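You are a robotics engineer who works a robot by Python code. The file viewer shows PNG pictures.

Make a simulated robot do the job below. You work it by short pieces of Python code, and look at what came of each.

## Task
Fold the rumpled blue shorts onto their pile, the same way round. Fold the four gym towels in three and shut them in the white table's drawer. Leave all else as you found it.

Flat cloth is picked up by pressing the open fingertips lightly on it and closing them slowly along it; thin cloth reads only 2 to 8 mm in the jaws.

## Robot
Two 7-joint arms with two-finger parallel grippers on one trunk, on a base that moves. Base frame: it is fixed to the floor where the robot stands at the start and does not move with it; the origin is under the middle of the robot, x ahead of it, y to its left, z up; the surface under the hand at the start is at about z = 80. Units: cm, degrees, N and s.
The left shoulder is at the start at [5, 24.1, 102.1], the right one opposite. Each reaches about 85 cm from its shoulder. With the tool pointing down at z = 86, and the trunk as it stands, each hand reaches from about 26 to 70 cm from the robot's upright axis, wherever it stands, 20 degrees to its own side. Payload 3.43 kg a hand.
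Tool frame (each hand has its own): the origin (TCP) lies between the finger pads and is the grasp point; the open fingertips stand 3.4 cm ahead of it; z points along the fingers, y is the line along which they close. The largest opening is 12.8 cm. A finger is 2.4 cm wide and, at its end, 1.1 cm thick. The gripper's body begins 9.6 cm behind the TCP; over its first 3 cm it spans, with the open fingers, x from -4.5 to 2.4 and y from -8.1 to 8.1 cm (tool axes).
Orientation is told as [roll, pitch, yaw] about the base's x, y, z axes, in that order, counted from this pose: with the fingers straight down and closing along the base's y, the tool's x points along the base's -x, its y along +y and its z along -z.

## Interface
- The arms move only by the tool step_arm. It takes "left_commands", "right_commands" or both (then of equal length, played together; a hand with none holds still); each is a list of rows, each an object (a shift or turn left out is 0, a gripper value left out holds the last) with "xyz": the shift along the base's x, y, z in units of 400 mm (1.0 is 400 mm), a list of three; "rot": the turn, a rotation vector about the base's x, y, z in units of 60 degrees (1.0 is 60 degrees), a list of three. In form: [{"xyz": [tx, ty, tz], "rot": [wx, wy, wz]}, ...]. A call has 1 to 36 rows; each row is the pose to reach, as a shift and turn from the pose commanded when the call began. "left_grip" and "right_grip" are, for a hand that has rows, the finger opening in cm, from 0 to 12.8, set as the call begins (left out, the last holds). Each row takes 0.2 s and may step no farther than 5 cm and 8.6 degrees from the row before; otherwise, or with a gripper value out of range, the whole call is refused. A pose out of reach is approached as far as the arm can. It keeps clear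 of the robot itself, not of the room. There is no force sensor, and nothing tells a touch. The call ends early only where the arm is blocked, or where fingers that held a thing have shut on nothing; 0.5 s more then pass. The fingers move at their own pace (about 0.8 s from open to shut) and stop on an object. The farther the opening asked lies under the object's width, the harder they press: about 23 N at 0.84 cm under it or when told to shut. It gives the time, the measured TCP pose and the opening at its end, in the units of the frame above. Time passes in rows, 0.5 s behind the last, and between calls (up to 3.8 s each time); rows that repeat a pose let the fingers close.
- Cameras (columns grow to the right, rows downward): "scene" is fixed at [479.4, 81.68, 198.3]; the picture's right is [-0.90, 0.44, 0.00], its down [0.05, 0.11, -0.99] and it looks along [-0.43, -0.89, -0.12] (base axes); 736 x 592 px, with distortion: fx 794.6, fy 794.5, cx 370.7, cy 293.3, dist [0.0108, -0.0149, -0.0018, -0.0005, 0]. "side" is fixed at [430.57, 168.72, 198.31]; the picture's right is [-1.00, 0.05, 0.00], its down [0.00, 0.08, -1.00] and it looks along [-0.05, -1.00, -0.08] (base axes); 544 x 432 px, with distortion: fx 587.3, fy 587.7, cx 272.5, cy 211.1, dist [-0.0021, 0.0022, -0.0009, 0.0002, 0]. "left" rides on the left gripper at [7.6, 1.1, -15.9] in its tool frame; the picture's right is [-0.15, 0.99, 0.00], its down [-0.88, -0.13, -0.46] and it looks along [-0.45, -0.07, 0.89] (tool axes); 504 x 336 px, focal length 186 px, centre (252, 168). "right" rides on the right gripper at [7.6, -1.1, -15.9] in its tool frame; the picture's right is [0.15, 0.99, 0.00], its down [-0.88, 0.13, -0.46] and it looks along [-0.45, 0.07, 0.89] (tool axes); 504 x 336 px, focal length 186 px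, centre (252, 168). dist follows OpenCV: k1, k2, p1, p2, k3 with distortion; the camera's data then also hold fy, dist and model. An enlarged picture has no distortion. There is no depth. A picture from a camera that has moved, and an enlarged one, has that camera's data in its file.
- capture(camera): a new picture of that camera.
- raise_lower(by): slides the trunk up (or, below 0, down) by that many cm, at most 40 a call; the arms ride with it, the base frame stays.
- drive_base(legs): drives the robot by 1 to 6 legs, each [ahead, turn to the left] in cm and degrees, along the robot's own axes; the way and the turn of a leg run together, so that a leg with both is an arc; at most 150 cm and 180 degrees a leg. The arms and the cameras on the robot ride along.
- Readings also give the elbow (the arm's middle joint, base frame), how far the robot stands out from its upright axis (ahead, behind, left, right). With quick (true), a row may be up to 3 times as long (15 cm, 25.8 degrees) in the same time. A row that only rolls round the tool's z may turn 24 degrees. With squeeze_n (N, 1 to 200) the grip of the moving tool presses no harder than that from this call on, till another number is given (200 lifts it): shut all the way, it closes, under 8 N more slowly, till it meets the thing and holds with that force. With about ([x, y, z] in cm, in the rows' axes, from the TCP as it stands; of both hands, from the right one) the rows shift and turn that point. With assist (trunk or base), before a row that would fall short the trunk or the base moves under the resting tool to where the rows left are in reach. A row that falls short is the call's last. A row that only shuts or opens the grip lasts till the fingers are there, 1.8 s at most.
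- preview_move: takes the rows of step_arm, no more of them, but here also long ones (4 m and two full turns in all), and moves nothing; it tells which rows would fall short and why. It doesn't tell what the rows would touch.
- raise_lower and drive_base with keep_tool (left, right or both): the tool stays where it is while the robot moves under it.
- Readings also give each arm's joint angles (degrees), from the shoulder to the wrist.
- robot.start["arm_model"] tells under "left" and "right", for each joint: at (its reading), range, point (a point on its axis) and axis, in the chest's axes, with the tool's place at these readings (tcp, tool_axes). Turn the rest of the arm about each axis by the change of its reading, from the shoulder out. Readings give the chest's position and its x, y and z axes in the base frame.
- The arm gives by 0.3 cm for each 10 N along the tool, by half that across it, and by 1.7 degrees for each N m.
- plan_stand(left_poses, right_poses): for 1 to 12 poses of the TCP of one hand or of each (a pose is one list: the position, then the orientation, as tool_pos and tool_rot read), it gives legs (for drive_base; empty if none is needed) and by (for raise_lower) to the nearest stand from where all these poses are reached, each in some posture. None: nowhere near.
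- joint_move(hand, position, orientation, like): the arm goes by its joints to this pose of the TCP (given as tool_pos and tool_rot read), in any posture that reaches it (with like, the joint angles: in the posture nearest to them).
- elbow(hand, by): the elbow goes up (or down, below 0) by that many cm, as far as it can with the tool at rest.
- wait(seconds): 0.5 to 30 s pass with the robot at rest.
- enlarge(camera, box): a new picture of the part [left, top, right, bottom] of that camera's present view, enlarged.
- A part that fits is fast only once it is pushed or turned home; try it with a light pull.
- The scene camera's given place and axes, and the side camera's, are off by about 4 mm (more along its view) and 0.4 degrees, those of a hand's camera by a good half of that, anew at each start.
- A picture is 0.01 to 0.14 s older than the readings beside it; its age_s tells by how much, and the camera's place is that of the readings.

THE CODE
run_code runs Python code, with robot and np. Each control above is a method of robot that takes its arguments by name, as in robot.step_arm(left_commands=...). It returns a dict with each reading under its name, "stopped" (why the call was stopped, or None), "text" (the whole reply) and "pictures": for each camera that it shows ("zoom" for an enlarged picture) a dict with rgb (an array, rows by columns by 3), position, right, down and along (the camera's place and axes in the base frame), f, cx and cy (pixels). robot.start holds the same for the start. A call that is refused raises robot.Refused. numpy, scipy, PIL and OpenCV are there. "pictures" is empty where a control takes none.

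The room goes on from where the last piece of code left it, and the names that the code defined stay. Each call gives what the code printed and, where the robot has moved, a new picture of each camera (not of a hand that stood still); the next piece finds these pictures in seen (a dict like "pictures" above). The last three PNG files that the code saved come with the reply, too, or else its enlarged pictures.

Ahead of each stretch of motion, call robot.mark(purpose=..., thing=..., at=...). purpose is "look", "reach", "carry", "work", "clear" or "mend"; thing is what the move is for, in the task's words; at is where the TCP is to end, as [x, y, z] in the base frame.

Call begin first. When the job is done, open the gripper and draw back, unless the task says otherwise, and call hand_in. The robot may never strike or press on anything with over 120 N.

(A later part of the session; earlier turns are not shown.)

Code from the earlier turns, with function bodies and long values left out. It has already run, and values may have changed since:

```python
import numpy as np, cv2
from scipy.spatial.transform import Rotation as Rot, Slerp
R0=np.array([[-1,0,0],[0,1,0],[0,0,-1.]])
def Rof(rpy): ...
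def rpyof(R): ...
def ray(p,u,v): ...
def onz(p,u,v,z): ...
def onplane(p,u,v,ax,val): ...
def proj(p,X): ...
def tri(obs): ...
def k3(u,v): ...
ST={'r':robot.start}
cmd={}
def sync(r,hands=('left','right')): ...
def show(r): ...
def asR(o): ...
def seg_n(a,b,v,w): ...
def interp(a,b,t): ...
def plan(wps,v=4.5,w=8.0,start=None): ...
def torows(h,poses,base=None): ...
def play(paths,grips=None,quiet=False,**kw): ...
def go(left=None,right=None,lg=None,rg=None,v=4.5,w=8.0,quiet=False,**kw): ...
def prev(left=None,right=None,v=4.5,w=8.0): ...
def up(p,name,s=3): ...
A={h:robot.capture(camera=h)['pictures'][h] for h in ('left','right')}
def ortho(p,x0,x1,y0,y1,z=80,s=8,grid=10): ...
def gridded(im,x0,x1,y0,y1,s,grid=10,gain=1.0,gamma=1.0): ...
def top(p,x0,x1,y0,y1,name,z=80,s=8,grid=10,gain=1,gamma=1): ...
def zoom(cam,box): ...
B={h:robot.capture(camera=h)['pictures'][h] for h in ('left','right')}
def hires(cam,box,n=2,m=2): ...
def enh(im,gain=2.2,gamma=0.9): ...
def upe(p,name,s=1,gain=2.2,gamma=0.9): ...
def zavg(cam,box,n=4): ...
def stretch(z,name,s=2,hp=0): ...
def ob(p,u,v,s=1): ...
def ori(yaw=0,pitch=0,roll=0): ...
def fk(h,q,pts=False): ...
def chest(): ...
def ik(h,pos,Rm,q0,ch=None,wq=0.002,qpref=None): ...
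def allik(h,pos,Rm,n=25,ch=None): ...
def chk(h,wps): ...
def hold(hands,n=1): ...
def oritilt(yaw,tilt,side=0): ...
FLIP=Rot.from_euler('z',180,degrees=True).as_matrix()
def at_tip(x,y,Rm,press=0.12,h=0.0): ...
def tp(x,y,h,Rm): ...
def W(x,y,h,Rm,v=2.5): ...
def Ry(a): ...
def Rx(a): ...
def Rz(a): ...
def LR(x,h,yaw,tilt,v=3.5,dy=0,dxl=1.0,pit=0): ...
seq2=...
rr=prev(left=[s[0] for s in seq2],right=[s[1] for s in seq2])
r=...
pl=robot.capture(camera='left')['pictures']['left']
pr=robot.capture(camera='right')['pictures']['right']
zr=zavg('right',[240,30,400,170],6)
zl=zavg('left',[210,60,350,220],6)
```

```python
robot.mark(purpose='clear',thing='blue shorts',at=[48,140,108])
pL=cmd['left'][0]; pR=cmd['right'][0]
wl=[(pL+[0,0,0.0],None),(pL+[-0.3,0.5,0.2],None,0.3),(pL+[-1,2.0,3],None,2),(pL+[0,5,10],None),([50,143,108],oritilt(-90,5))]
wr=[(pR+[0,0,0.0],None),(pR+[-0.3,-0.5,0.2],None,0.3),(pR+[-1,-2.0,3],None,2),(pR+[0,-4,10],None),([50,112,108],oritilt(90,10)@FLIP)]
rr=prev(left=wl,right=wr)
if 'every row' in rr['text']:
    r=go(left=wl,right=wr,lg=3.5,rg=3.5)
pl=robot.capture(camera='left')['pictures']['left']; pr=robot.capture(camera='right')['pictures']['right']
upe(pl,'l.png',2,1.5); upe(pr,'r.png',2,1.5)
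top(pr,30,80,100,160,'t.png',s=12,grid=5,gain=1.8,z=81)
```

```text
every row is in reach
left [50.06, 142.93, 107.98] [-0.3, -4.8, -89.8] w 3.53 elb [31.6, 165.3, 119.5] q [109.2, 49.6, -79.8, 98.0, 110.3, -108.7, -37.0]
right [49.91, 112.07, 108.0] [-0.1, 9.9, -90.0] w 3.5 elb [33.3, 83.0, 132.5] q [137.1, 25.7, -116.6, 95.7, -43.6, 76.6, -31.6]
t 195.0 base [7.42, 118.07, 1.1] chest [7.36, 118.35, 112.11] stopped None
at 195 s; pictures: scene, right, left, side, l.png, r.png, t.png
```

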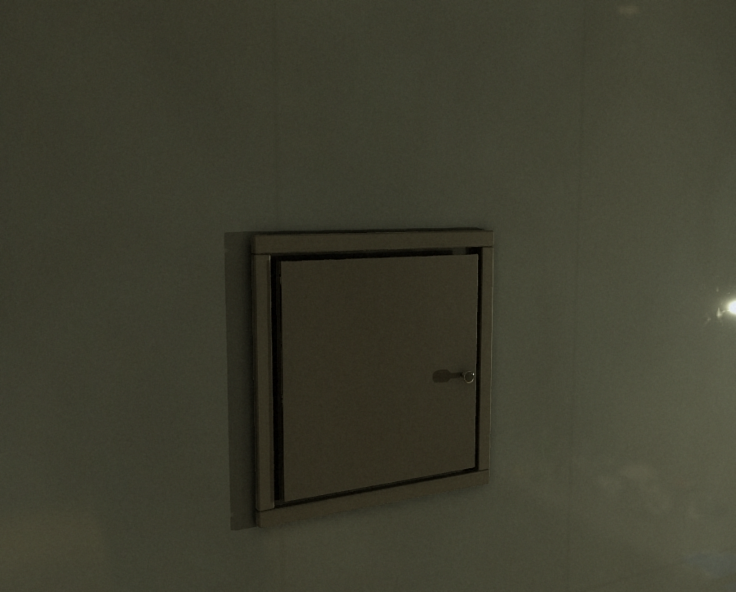

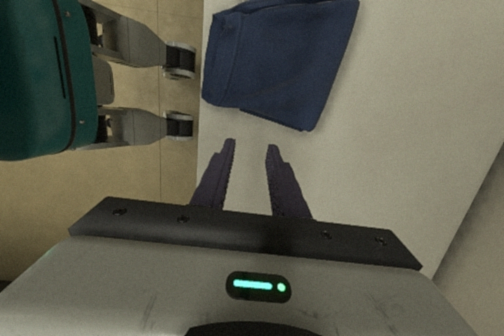

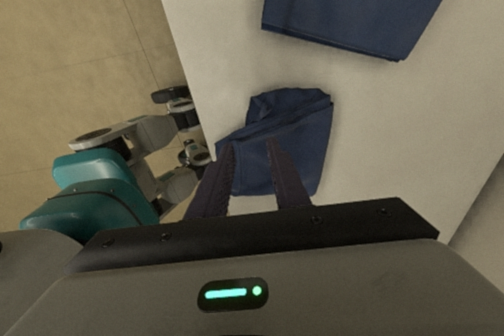

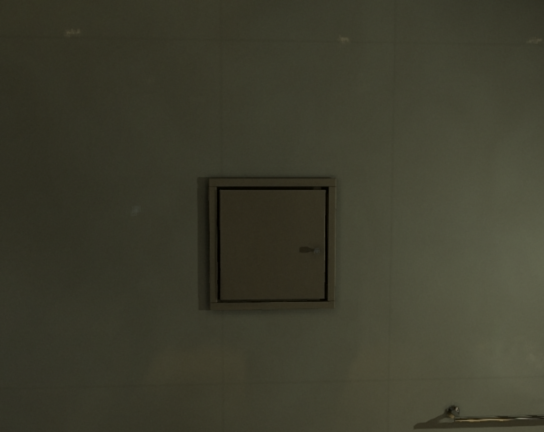

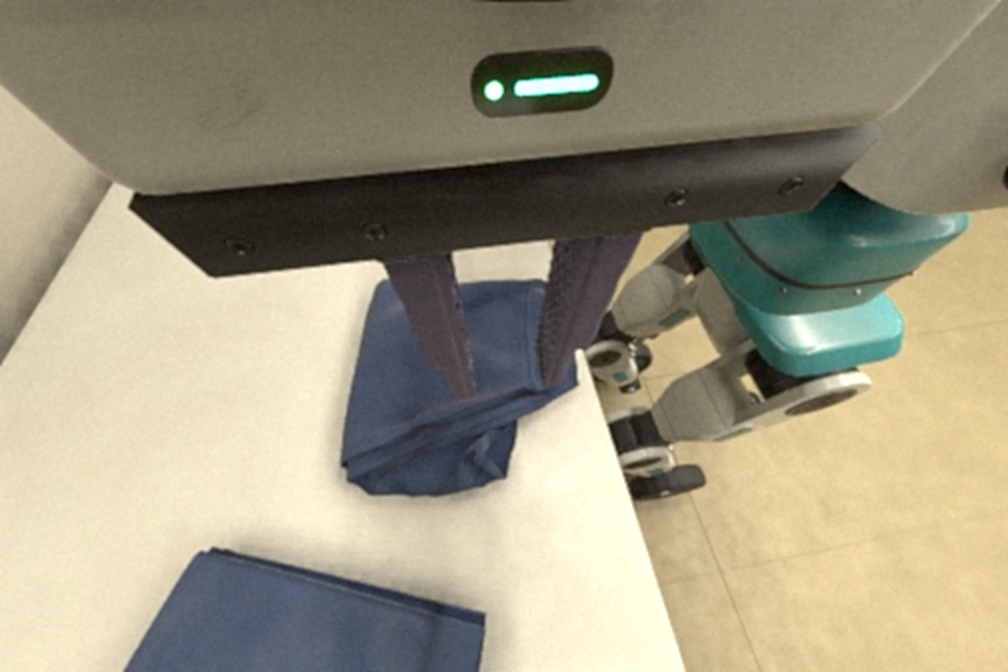

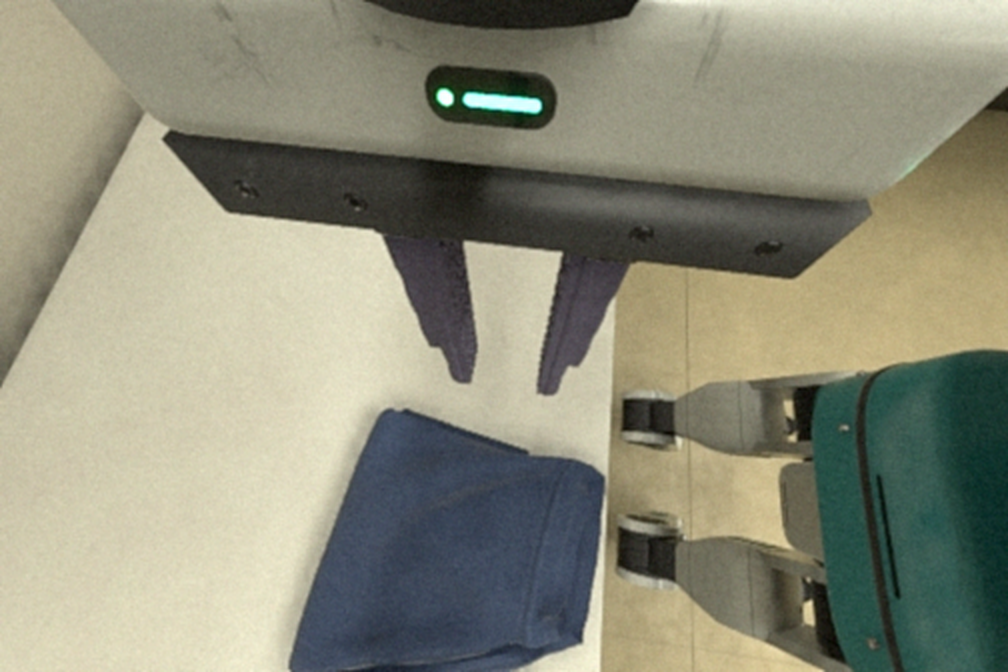

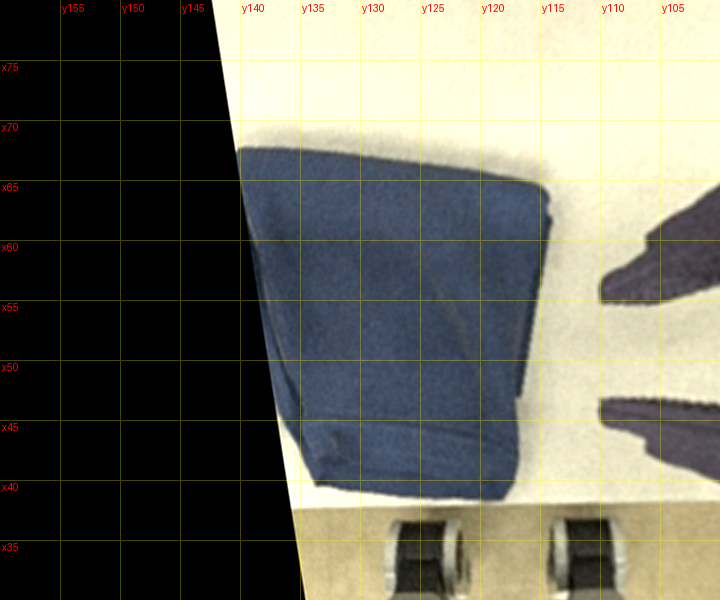

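```python
zr=zavg('right',[190,0,390,140],6); upe(zr,'z.png',2,2.4,0.7)
zl=zavg('left',[200,70,360,210],6); upe(zl,'z2.png',2,2.4,0.7)
top(pl,30,100,105,175,'t.png',s=12,grid=5,gain=1.8,z=81)
```

```text
at 195 s; pictures: z.png, z2.png, t.png
```

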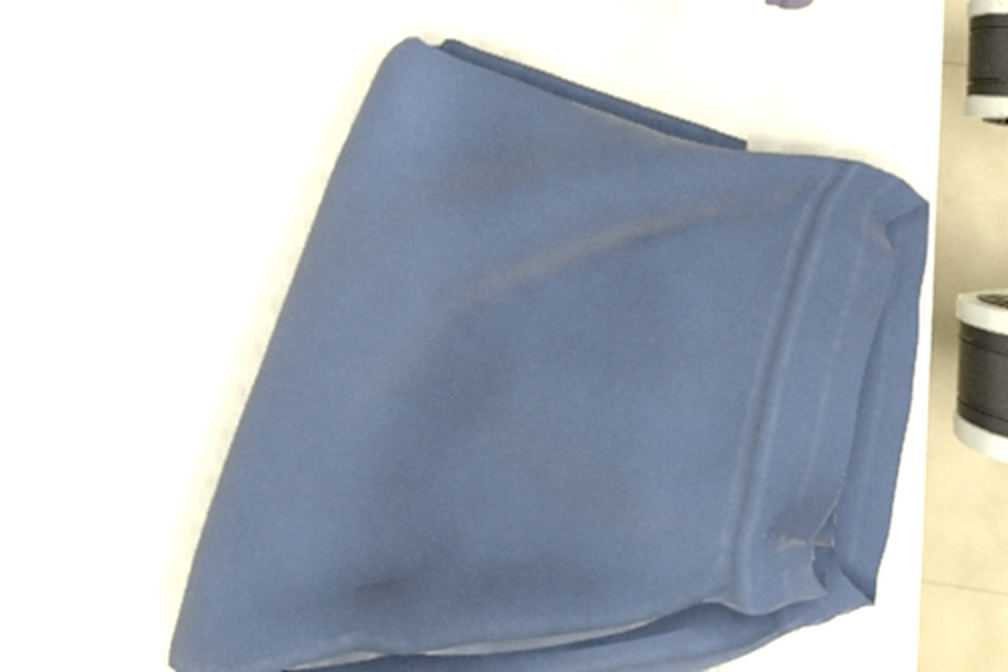

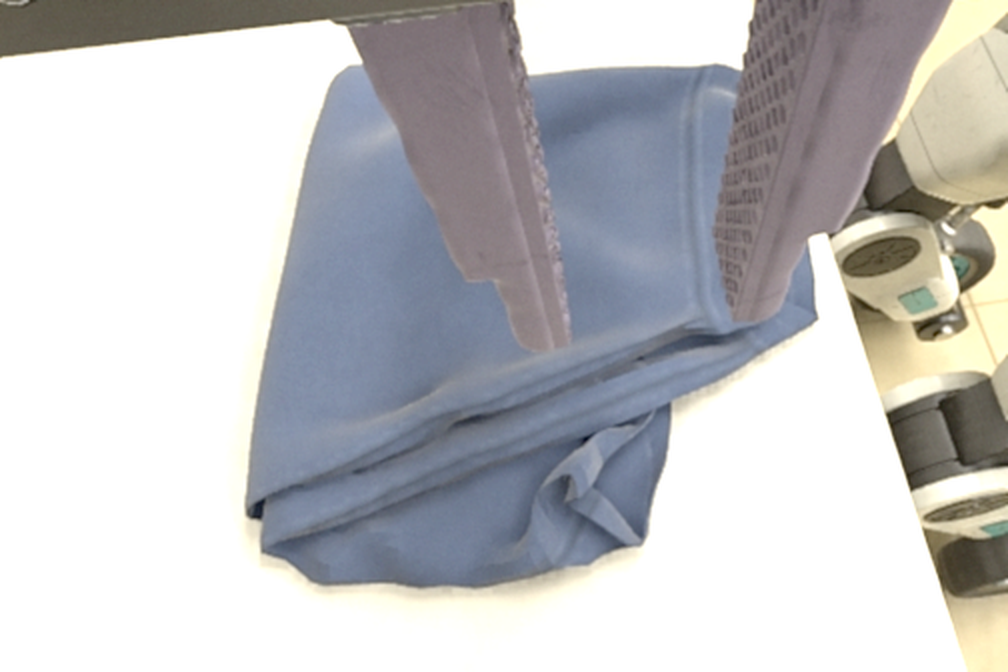

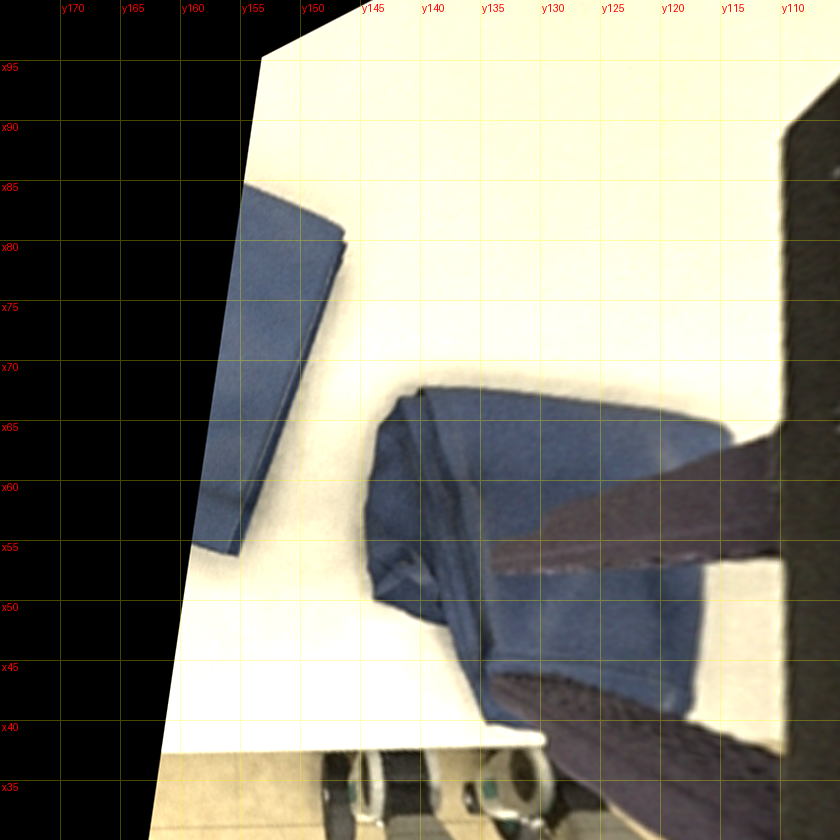

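```python
print({k:v for k,v in ST['r'].items() if 'stand' in k or 'out' in k})
robot.mark(purpose='reach',thing='blue shorts',at=[65,137,84])
r=robot.drive_base(legs=[[0,78],[20,0],[10.5,-79],[1.5,0]]); sync(r); show(r)
pl=robot.capture(camera='left')['pictures']['left']; pr=robot.capture(camera='right')['pictures']['right']
upe(pl,'l.png',2,1.5); upe(pr,'r.png',2,1.5)
```

```text
{"left joints allow a turn about the tool's z of": [130.0, -230.0], "right joints allow a turn about the tool's z of": [220.0, -150.0], 'stands out': [50.0, 28.0, 53.0, 43.0]}
left [63.32, 168.06, 108.01] [0.0, -4.9, -91.4] w 3.53 elb [45.4, 190.9, 119.5] q [109.0, 49.8, -79.4, 98.2, 110.1, -108.7, -37.1]
right [62.4, 137.05, 108.01] [0.1, 10.1, -91.3] w 3.5 elb [45.1, 108.3, 132.5] q [137.1, 26.1, -116.5, 96.1, -43.9, 76.4, -31.6]
t 204.2 base [20.18, 144.45, -0.1] chest [20.01, 144.46, 112.11] stopped None
at 204 s; pictures: scene, right, left, side, l.png, r.png
```

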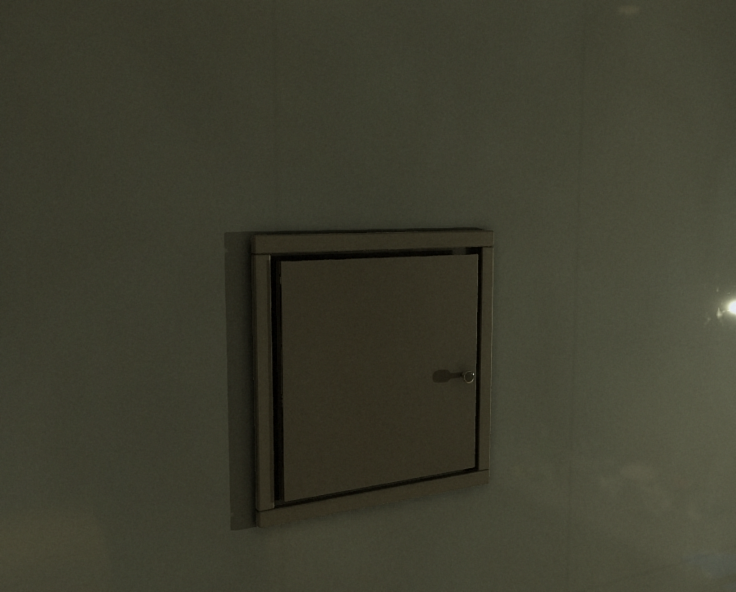

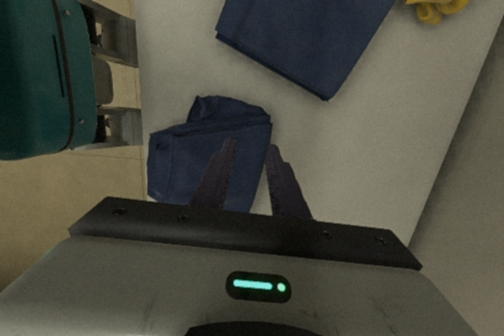

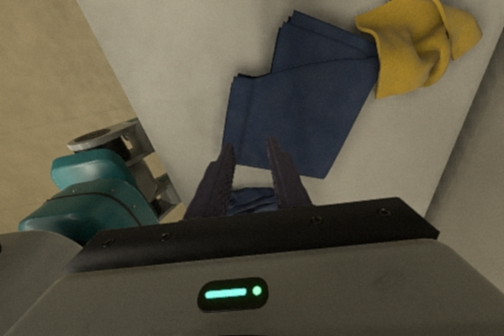

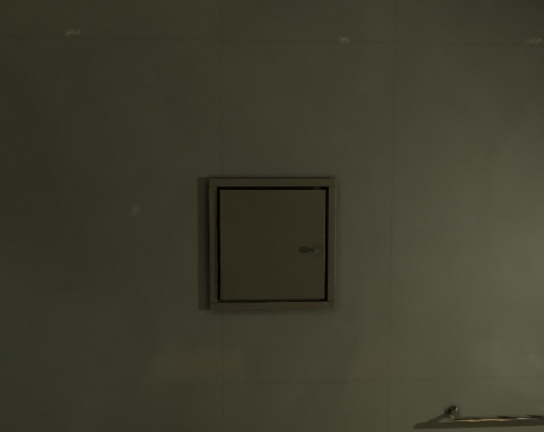

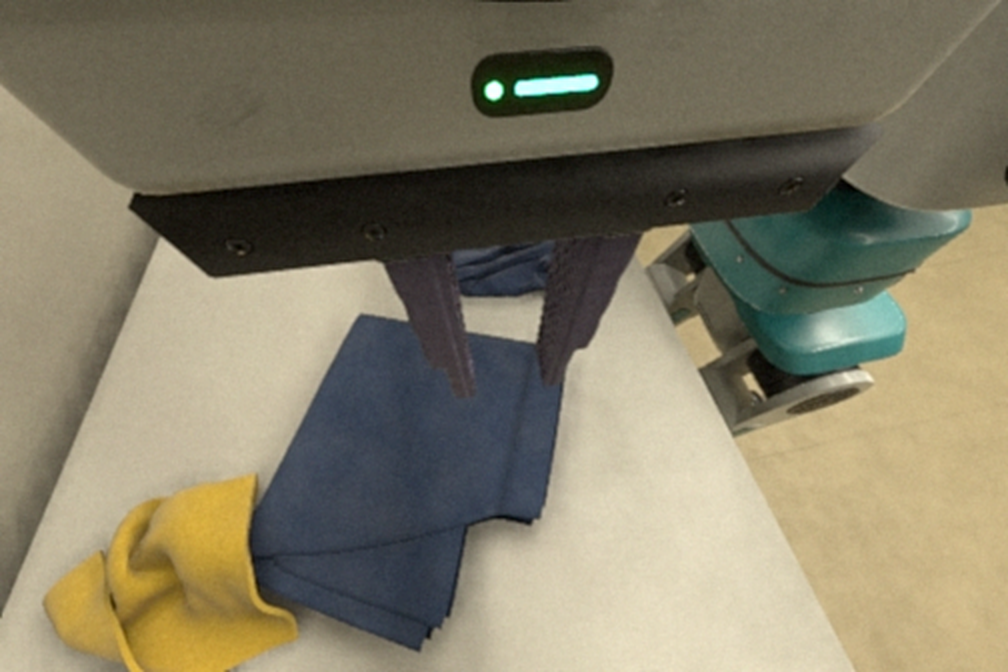

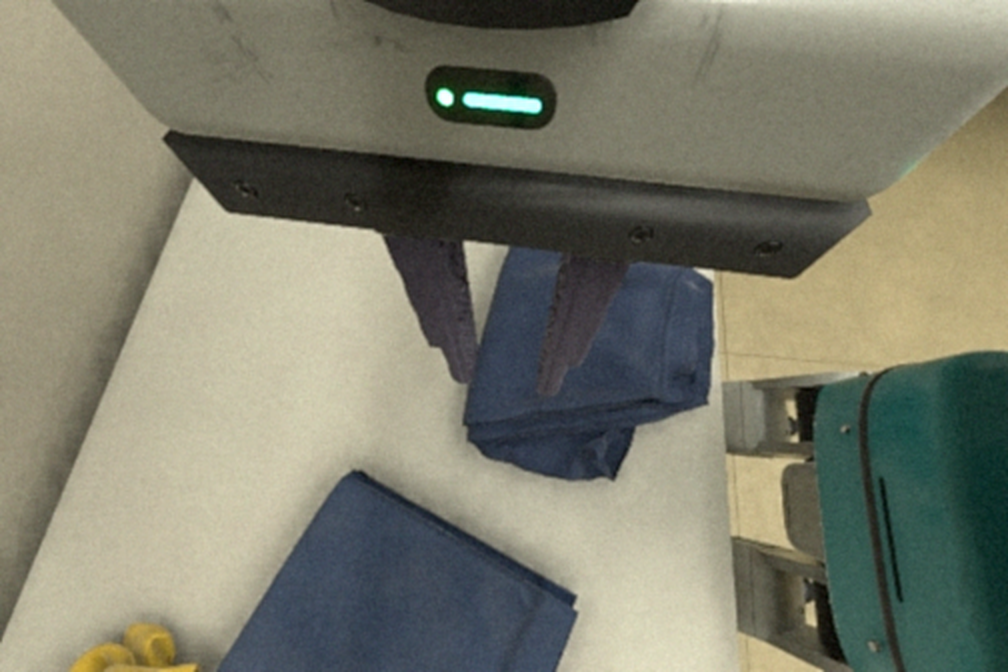

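```python
zy=zavg('left',[345,0,495,105],6); upe(zy,'z.png',2,1.8,0.8)
zp=zavg('left',[215,0,395,185],6); stretch(zp,'z2.png',2,hp=15)
top(pl,45,115,135,200,'t.png',s=12,grid=5,gain=1.8,z=83.5)
PY1=(pl,zy,pr)
```

```text
at 204 s; pictures: z.png, z2.png, t.png
```

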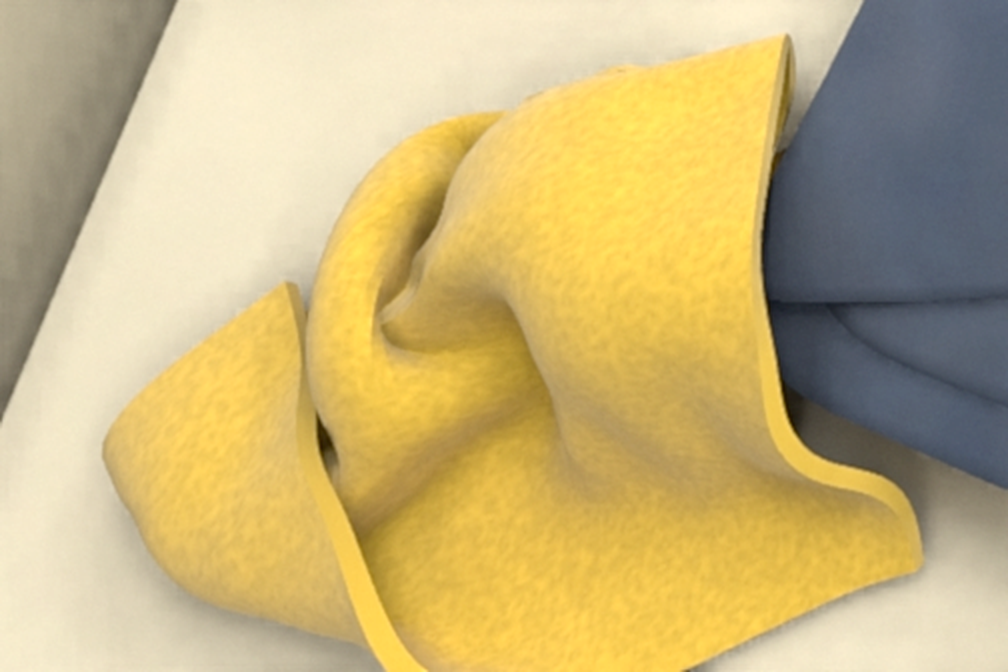

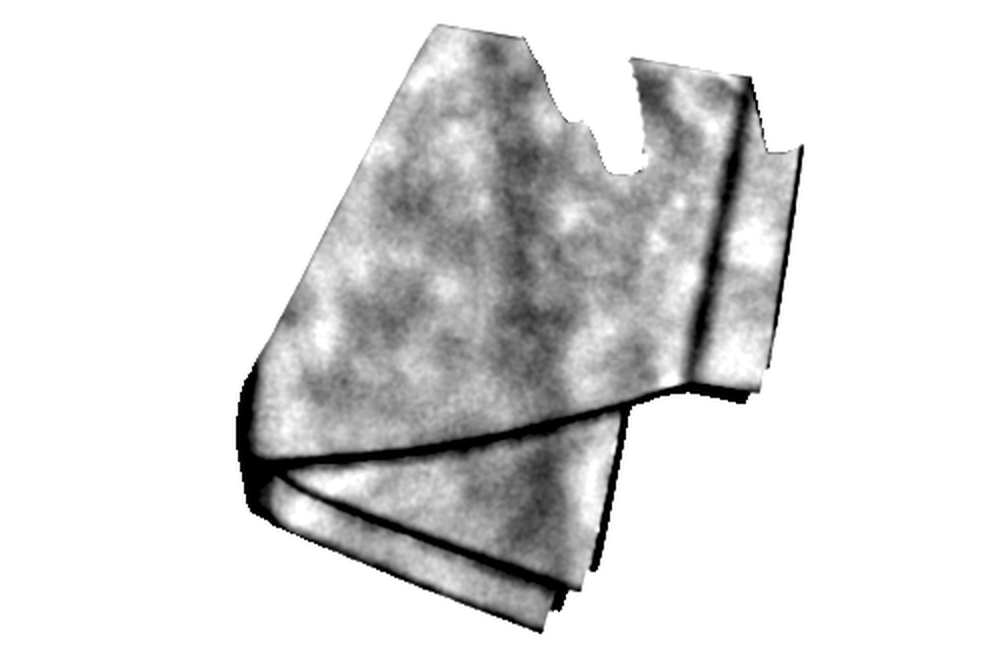

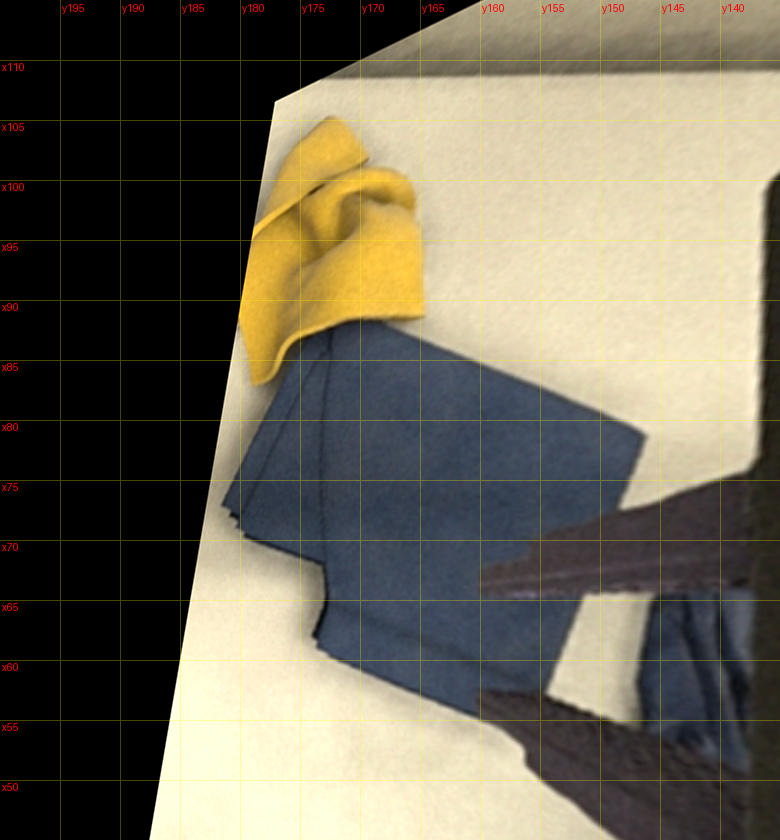

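```python
def ispic(v): return isinstance(v,dict) and 'rgb' in v and 'position' in v
for k,v in list(globals().items()):
    if ispic(v): print(k,np.round(v['position'],0),np.round(v['along'],2),round(v['f']),v['rgb'].shape)
    elif isinstance(v,(list,tuple)) and len(v) and any(ispic(x) for x in v): print(k,[(np.round(x['position'],0).tolist(),round(x['f'])) for x in v if ispic(x)])
    elif isinstance(v,dict) and any(ispic(x) for x in v.values()): print(k,{kk:(np.round(x['position'],0).tolist(),round(x['f'])) for kk,x in v.items() if ispic(x)})
upe(robot.start['pictures']['left'],'l.png',2,1.5); upe(robot.start['pictures']['right'],'r.png',2,1.5)
```

```text
seen {'scene': ([479.0, 82.0, 198.0], 795), 'right': ([61.0, 142.0, 125.0], 186), 'left': ([65.0, 177.0, 123.0], 186), 'side': ([431.0, 169.0, 198.0], 587)}
p [431. 169. 198.] [-0.05 -1.   -0.08] 587 (432, 544, 3)
P0 {'scene': ([479.0, 82.0, 198.0], 795), 'right': ([36.0, 4.0, 102.0], 186), 'left': ([26.0, 42.0, 101.0], 186), 'side': ([431.0, 169.0, 198.0], 587)}
L [ 26.  42. 101.] [ 0.45 -0.06 -0.89] 186 (336, 504, 3)
R [ 36.   4. 102.] [ 0.45  0.07 -0.89] 186 (336, 504, 3)
A {'left': ([28.0, 45.0, 130.0], 186), 'right': ([32.0, -1.0, 128.0], 186)}
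Z1 [ 28.  45. 130.] [ 0.82  0.15 -0.55] 596 (336, 504, 3)
B {'left': ([-42.0, 33.0, 130.0], 186), 'right': ([5.0, 32.0, 128.0], 186)}
Za [ 51.  99. 132.] [ 0.54  0.07 -0.84] 1118 (336, 504, 3)
Zb [ 51.  99. 132.] [ 0.54  0.07 -0.84] 1118 (671, 1007, 3)
Zc [-42.  33. 130.] [-0.06  0.84 -0.54] 846 (336, 504, 3)
C {'left': ([41.0, 164.0, 130.0], 186), 'right': ([46.0, 118.0, 128.0], 186)}
HL [ 41. 164. 130.] [ 0.82  0.17 -0.55] 1118 (1007, 1007, 3)
HR [ 46. 118. 128.] [ 0.75  0.09 -0.66] 1118 (1007, 1007, 3)
HR2 [ 46. 118. 128.] [ 0.75  0.09 -0.66] 1118 (671, 755, 3)
HL2 [ 41. 164. 130.] [ 0.82  0.17 -0.55] 1118 (671, 755, 3)
Z [ 71. 120.  98.] [ 0.55  0.06 -0.83] 746 (336, 504, 3)
Z2 [ 46. 118. 128.] [ 0.75  0.09 -0.66] 1118 (336, 504, 3)
Z3 [ 41. 164. 130.] [ 0.82  0.17 -0.55] 1118 (336, 504, 3)
Z4 [ 46. 118. 128.] [ 0.75  0.09 -0.66] 1118 (336, 504, 3)
D [ 73. 141. 117.] [ 0.39 -0.42 -0.82] 186 (336, 504, 3)
HD [ 73. 141. 117.] [ 0.39 -0.42 -0.82] 1118 (1007, 1007, 3)
Z5 [ 73. 141. 117.] [ 0.39 -0.42 -0.82] 1118 (336, 504, 3)
Z6 [ 73. 141. 117.] [ 0.39 -0.42 -0.82] 1118 (336, 504, 3)
z [ 66. 117. 121.] [ 0.07 -0.12 -0.99] 368 (336, 504, 3)
E [ 82. 133. 108.] [-0.45 -0.09 -0.89] 186 (336, 504, 3)
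HE [ 82. 133. 108.] [-0.45 -0.09 -0.89] 1118 (671, 1007, 3)
F {'left': ([59.0, 143.0, 97.0], 186), 'right': ([70.0, 123.0, 96.0], 186)}
HF [ 79. 147. 101.] [-0.25 -0.56 -0.79] 746 (336, 504, 3)
HG [ 66. 116. 114.] [ 0.64  0.07 -0.77] 1118 (335, 755, 3)
H1 [ 50. 104. 126.] [ 0.93 -0.22 -0.31] 1118 (1007, 1511, 3)
H2 [ 50. 104. 126.] [ 0.93 -0.22 -0.31] 1118 (671, 1007, 3)
H3 [ 57. 134. 133.] [ 0.51 -0.42 -0.75] 1118 (671, 1007, 3)
Zc2 [ 82. 138. 101.] [ 0.23 -0.42 -0.88] 746 (672, 1008, 3)
G [ 78.  89. 102.] [ 0.75  0.32 -0.58] 1118 (1007, 1511, 3)
Zt [ 78.  89. 102.] [ 0.75  0.32 -0.58] 1118 (336, 504, 3)
GL [ 71. 146. 111.] [ 0.45 -0.54 -0.71] 959 (1007, 1511, 3)
GR [ 82. 114. 115.] [-0.08 -0.18 -0.98] 959 (1007, 1511, 3)
Zq [ 44.  87. 122.] [ 0.45  0.07 -0.89] 1118 (336, 504, 3)
Zq2 [ 44.  87. 122.] [ 0.45  0.07 -0.89] 1118 (336, 504, 3)
Zq3 [ 86. 124. 125.] [-0.26  0.07 -0.96] 1118 (336, 504, 3)
Zh [ 52. 108. 116.] [-0.13  0.23 -0.96] 746 (336, 504, 3)
Zh2 [ 47.  97. 107.] [-0.05  0.16 -0.98] 1118 (671, 755, 3)
Zw [ 56. 115. 123.] [ 0.57  0.07 -0.82] 1118 (336, 504, 3)
pl [ 65. 177. 123.] [-0.08 -0.52 -0.85] 186 (336, 504, 3)
pr [ 61. 142. 125.] [ 0.06 -0.29 -0.96] 186 (336, 504, 3)
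Zw2 [ 77. 121. 110.] [ 0.13 -0.15 -0.98] 1118 (671, 1007, 3)
HLs [ 70. 140. 118.] [-0.46 -0.04 -0.89] 1118 (1007, 755, 3)
HRs [ 51. 109. 127.] [ 0.53  0.07 -0.85] 1491 (1007, 1007, 3)
zr [ 49. 117. 125.] [ 0.06 -0.29 -0.96] 447 (336, 504, 3)
zl [ 51. 152. 123.] [-0.07 -0.52 -0.85] 447 (336, 504, 3)
zl2 [ 69. 144. 116.] [-0.04 -0.73 -0.68] 696 (336, 504, 3)
zy [ 65. 177. 123.] [-0.08 -0.52 -0.85] 596 (336, 504, 3)
zp [ 65. 177. 123.] [-0.08 -0.52 -0.85] 338 (336, 504, 3)
PY1 [([65.0, 177.0, 123.0], 186), ([65.0, 177.0, 123.0], 596), ([61.0, 142.0, 125.0], 186)]
at 204 s; pictures: l.png, r.png
```

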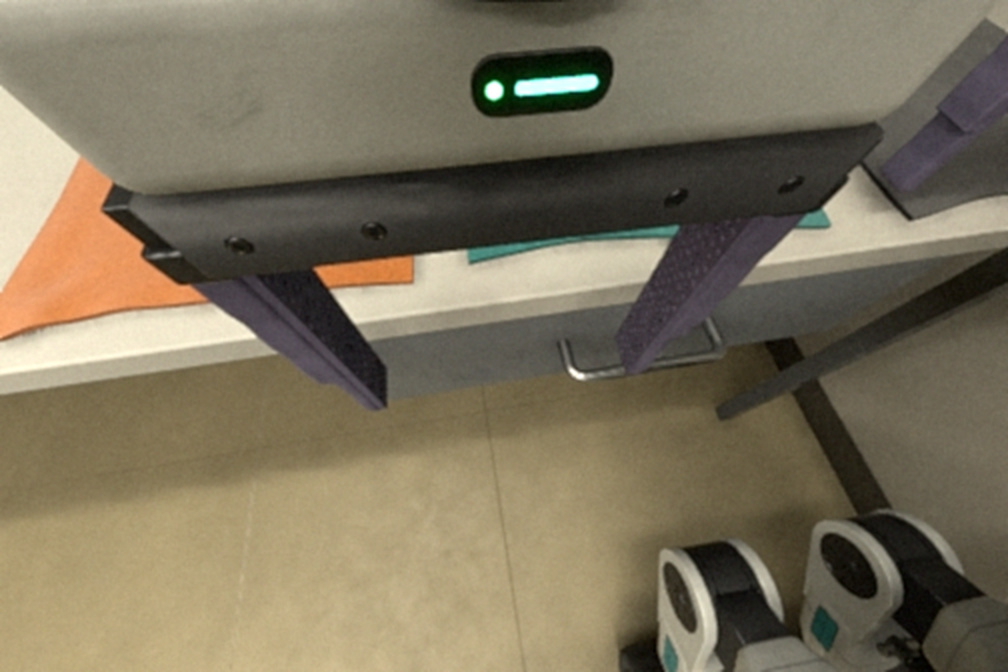

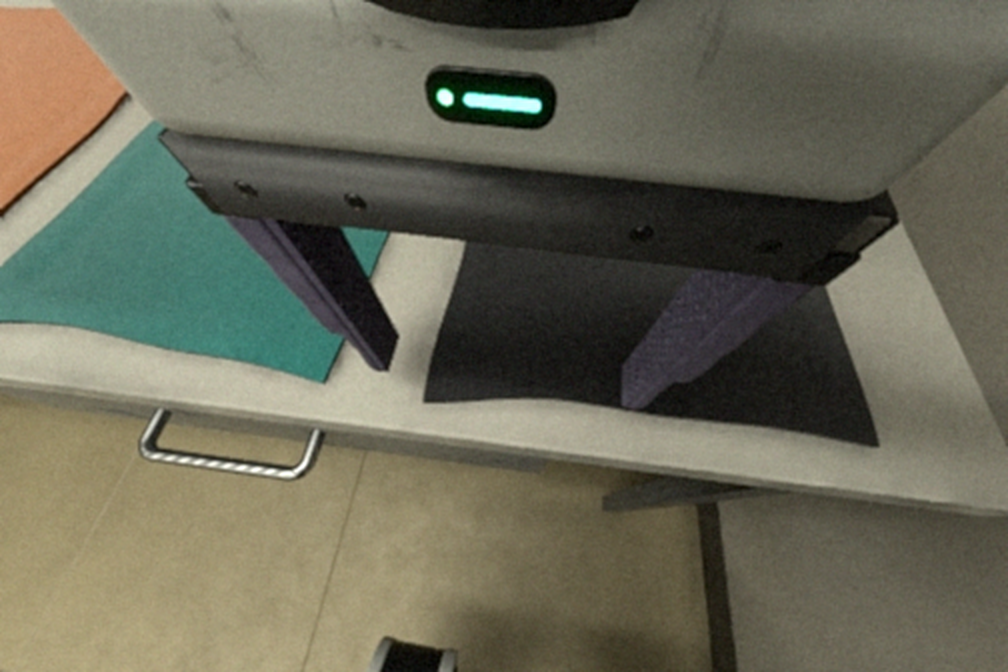

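```python
upe(A['left'],'l.png',2.5,1.6); upe(A['right'],'r.png',2.5,1.6); upe(B['left'],'b.png',2.5,1.6)
```

```text
at 204 s; pictures: l.png, r.png, b.png
```

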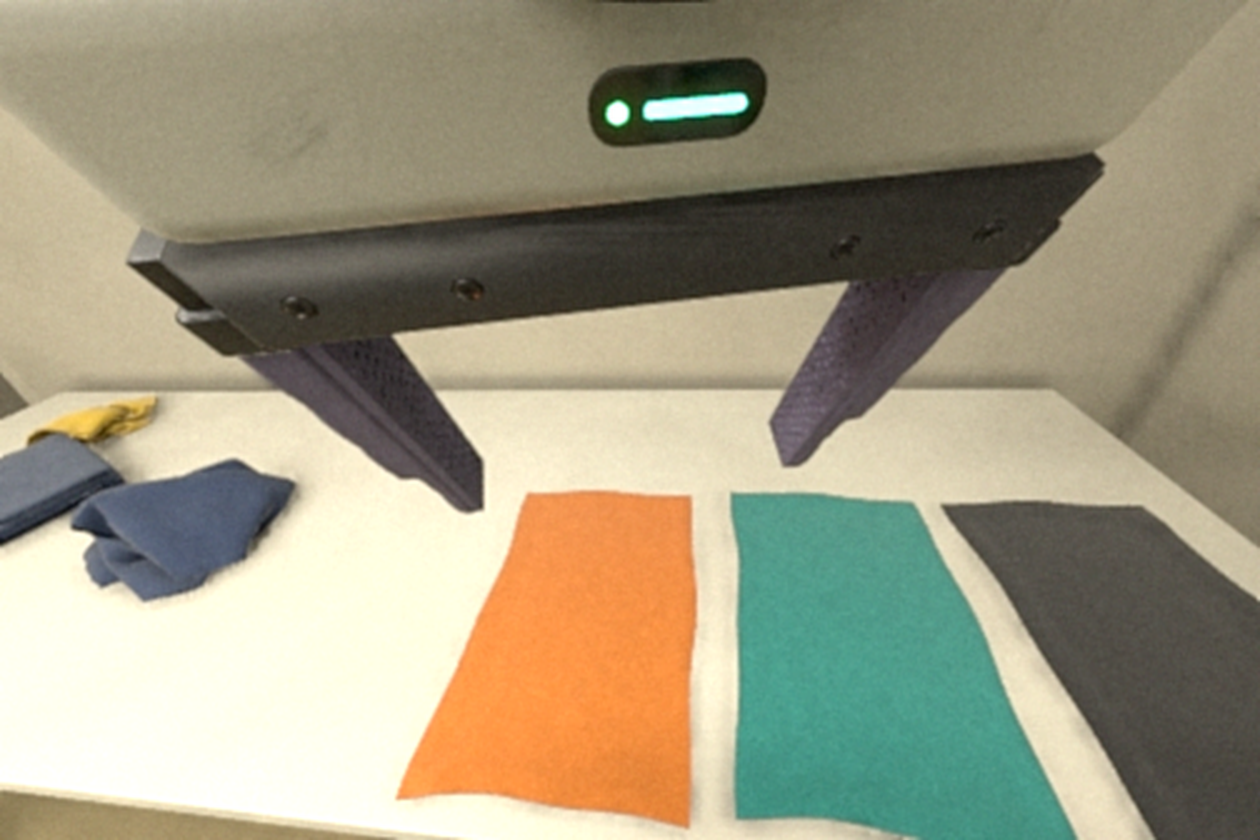

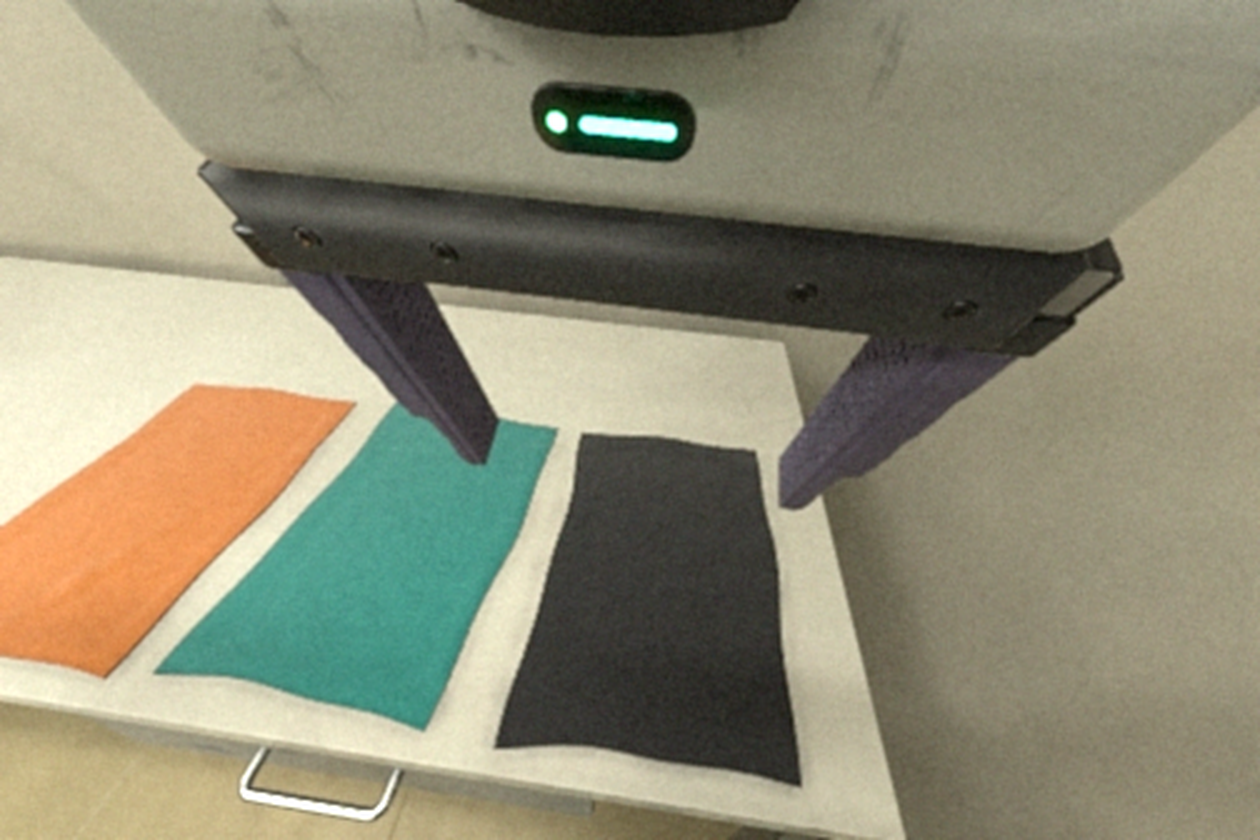

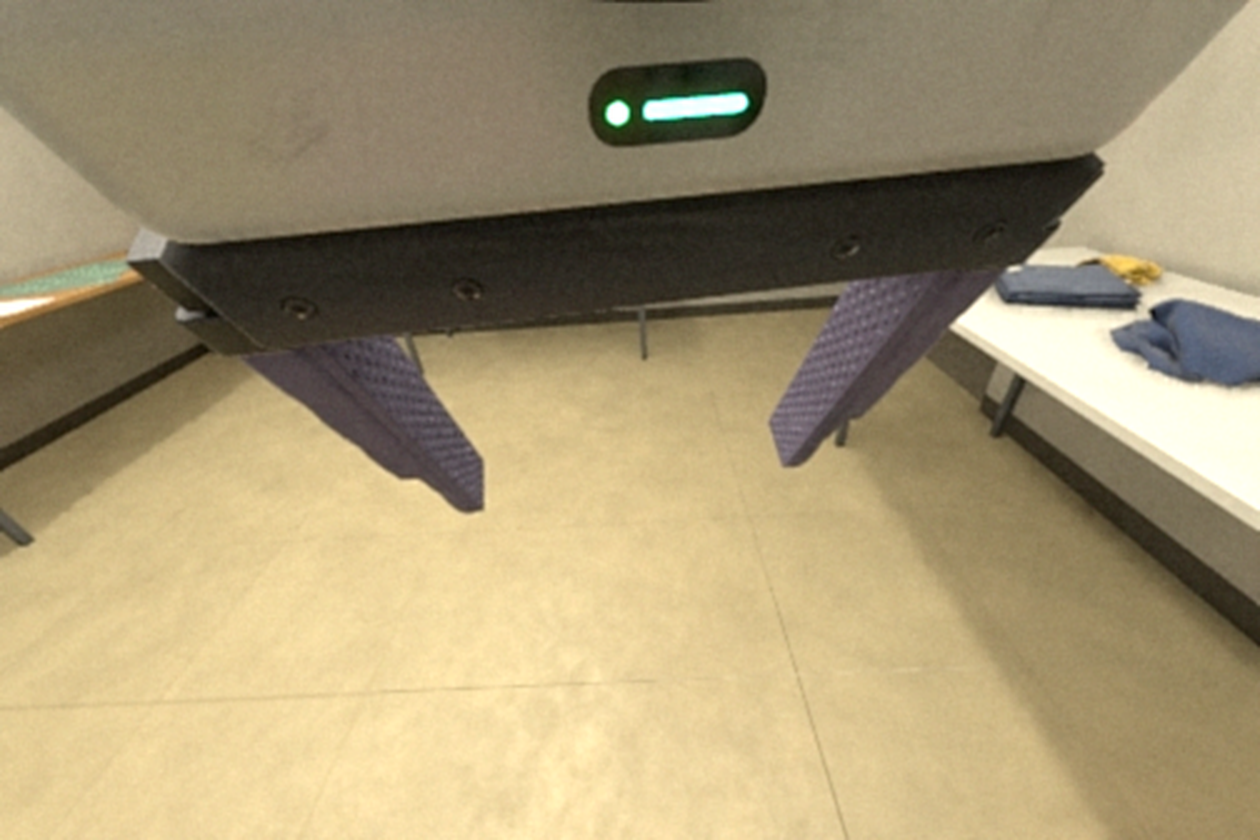

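```python
zr=zavg('right',[130,0,400,215],4)
top(zr,35,95,110,170,'t.png',s=14,grid=5,gain=2.2,z=81)
zr2=zavg('right',[220,85,300,215],4); upe(zr2,'z.png',2,3,0.7)
print(r['text'])
```

```text
t: 204.2
left_tool_pos: [63.32, 168.06, 108.01]
left_tool_rot: [0.0, -4.9, -91.4]
left_width: 3.53
left_joint angles: [109.0, 49.8, -79.4, 98.2, 110.1, -108.7, -37.1]
left_elbow: [45.4, 190.9, 119.5]
right_tool_pos: [62.4, 137.05, 108.01]
right_tool_rot: [0.1, 10.1, -91.3]
right_width: 3.5
right_joint angles: [137.1, 26.1, -116.5, 96.1, -43.9, 76.4, -31.6]
right_elbow: [45.1, 108.3, 132.5]
trunk travel left (down, up): [-29.2, 10.9]
robot x, y, heading: [20.18, 144.45, -0.1]
stands out: [50.0, 28.0, 53.0, 43.0]
chest position: [20.01, 144.46, 112.11]
chest axes: [[1.0, -0.0025, 0.0003], [0.0025, 1.0, 0.0], [-0.0003, 0.0, 1.0]]
at 204 s; pictures: t.png, z.png
```

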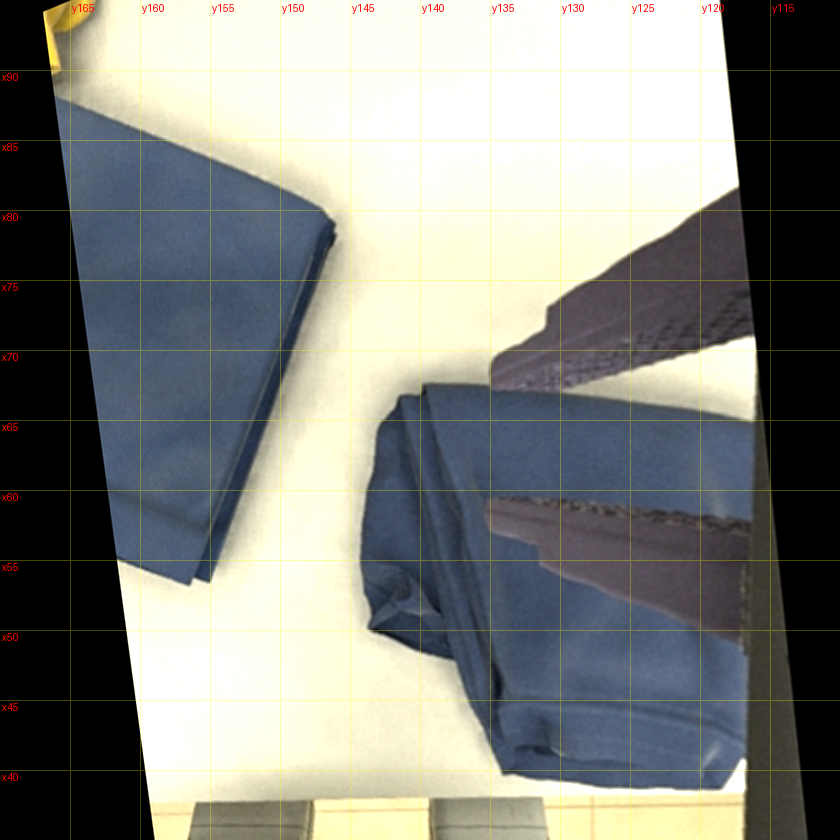

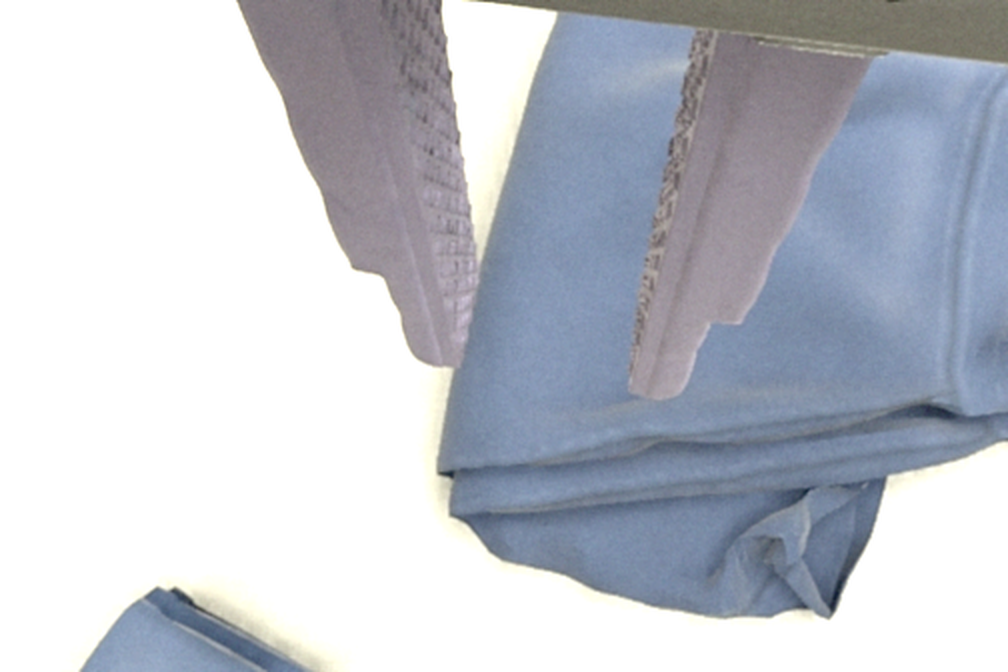

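```python
for h in ('left','right'):
    print(h,[ (j['range']) for j in robot.start['arm_model'][h]['joints']] if 'joints' in robot.start['arm_model'][h] else robot.start['arm_model'][h].keys())
def RP(yaw,lean,toward):
    """closing axis along heading yaw; wrist leans to the right by lean; fingers point toward the robot by toward; camera on the left"""
    return Rz(yaw)@Ry(toward)@Rx(lean)@Rz(-90)@R0
print(RP(-7,20,8)[:,2])
RL0=RP(-7.3,8,8); RR0=RP(-7.3,22,8)
tl=np.array([65.7,136.4]); tr=np.array([63.7,118.2])
a=np.radians(-15.2); Rm2=np.array([[np.cos(a),-np.sin(a)],[np.sin(a),np.cos(a)]])
c0=np.array([64.5,114.3]); c1=np.array([78.5,146.4])
fl=c1+Rm2@(tl-c0); fr=c1+Rm2@(tr-c0); print(fl,fr)
U=np.array([np.cos(np.radians(-22.5)),np.sin(np.radians(-22.5))])
RL1=RP(-22.5,16,0); RR1=RP(-22.5,24,0)
def lay(u,h,v=3,tw=0): return (W(*(fl+u*U),4+h,RP(-22.5,16,tw),v),W(*(fr+u*U),4+h,RP(-22.5,24,tw),v))
S=[(W(*tl,7,RL0),W(*tr,7,RR0)),(W(*tl,0.5,RL0),W(*tr,0.5,RR0)),
   (W(*(tl+[-3,0.5]),12,RP(-7.3,8,0)),W(*(tr+[-3,0.5]),12,RP(-7.3,22,0))),(W(*(tl+[-7,3]),28,RP(-9,8,-5)),W(*(tr+[-7,3]),28,RP(-9,22,-5))),
   lay(-25,29,4,-5),lay(-21,22),lay(-14,15),lay(-7,8),lay(0,1)]
rr=prev(left=[s[0] for s in S],right=[s[1] for s in S])
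chk('left',[s[0] for s in S]); chk('right',[s[1] for s in S])
```

```text
left dict_keys(['at', 'range', 'point', 'axis', 'slides', 'tcp', 'tool_axes'])
right dict_keys(['at', 'range', 'point', 'axis', 'slides', 'tcp', 'tool_axes'])
[-0.09  0.36 -0.93]
[ 85.45 167.41] [ 78.75 150.37]
every row is in reach
left [ 66.1  135.87  90.33] [  94.  -15.  -94.   50.   98. -100.  -33.] 0.0 [ 54. 159. 114.]
left [ 66.1  135.87  83.83] [ 87. -16. -98.  49.  95. -94. -33.] 0.0 [ 54. 158. 111.]
left [ 62.64 136.43  95.37] [100.  -8. -90.  72.  98. -99. -18.] 0.0 [ 55. 162. 118.]
left [ 58.34 138.98 111.35] [ 117.   -3.  -78.   77.  108. -111.  -14.] 0.0 [ 52. 165. 126.]
left [ 61.73 176.22 116.26] [ 141.   52. -104.  101.  108. -112.  -67.] 0.0 [ 39. 192. 128.]
left [ 65.69 174.58 109.27] [ 131.   47. -109.   98.  104. -105.  -66.] 0.0 [ 43. 190. 127.]
left [ 72.16 171.9  102.27] [ 121.   38. -111.   89.   99.  -96.  -67.] 0.0 [ 47. 186. 124.]
left [ 78.63 169.23  95.27] [ 110.   27. -113.   72.   96.  -88.  -71.] 0.0 [ 52. 181. 121.]
left [ 85.09 166.55  88.27] [  97.   12. -113.   44.   95.  -83.  -81.] 0.0 [ 56. 173. 115.]
right [ 63.97 116.88  90.12] [ 121.   60. -131.   99.  -53.   68.  -58.] 0.0 [ 40.  94. 120.]
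right [ 63.97 116.88  83.62] [ 112.   58. -133.   97.  -55.   59.  -61.] 0.0 [ 42.  95. 118.]
right [ 60.54 117.44  95.15] [ 131.   70. -128.  114.  -62.   70.  -48.] 0.0 [ 35.  92. 119.]
right [ 56.23 119.98 111.14] [ 150.   68. -117.  115.  -50.   86.  -34.] 0.0 [ 32.  92. 123.]
right [ 54.87 158.77 116.09] [ 150.    1. -106.   88.  -38.   61.    9.] 0.0 [ 41. 122. 139.]
right [ 58.82 157.13 109.11] [ 141.    3. -111.   92.  -41.   53.    6.] 0.0 [ 45. 120. 136.]
right [ 65.29 154.45 102.11] [ 131.    5. -118.   90.  -46.   48.   -1.] 0.0 [ 49. 120. 132.]
right [ 71.75 151.77  95.11] [ 119.    5. -123.   81.  -50.   45.  -10.] 0.0 [ 53. 119. 126.]
right [ 78.22 149.1   88.11] [ 106.    4. -124.   65.  -51.   46.  -22.] 0.0 [ 55. 120. 120.]
at 204 s; pictures: scene, side
```

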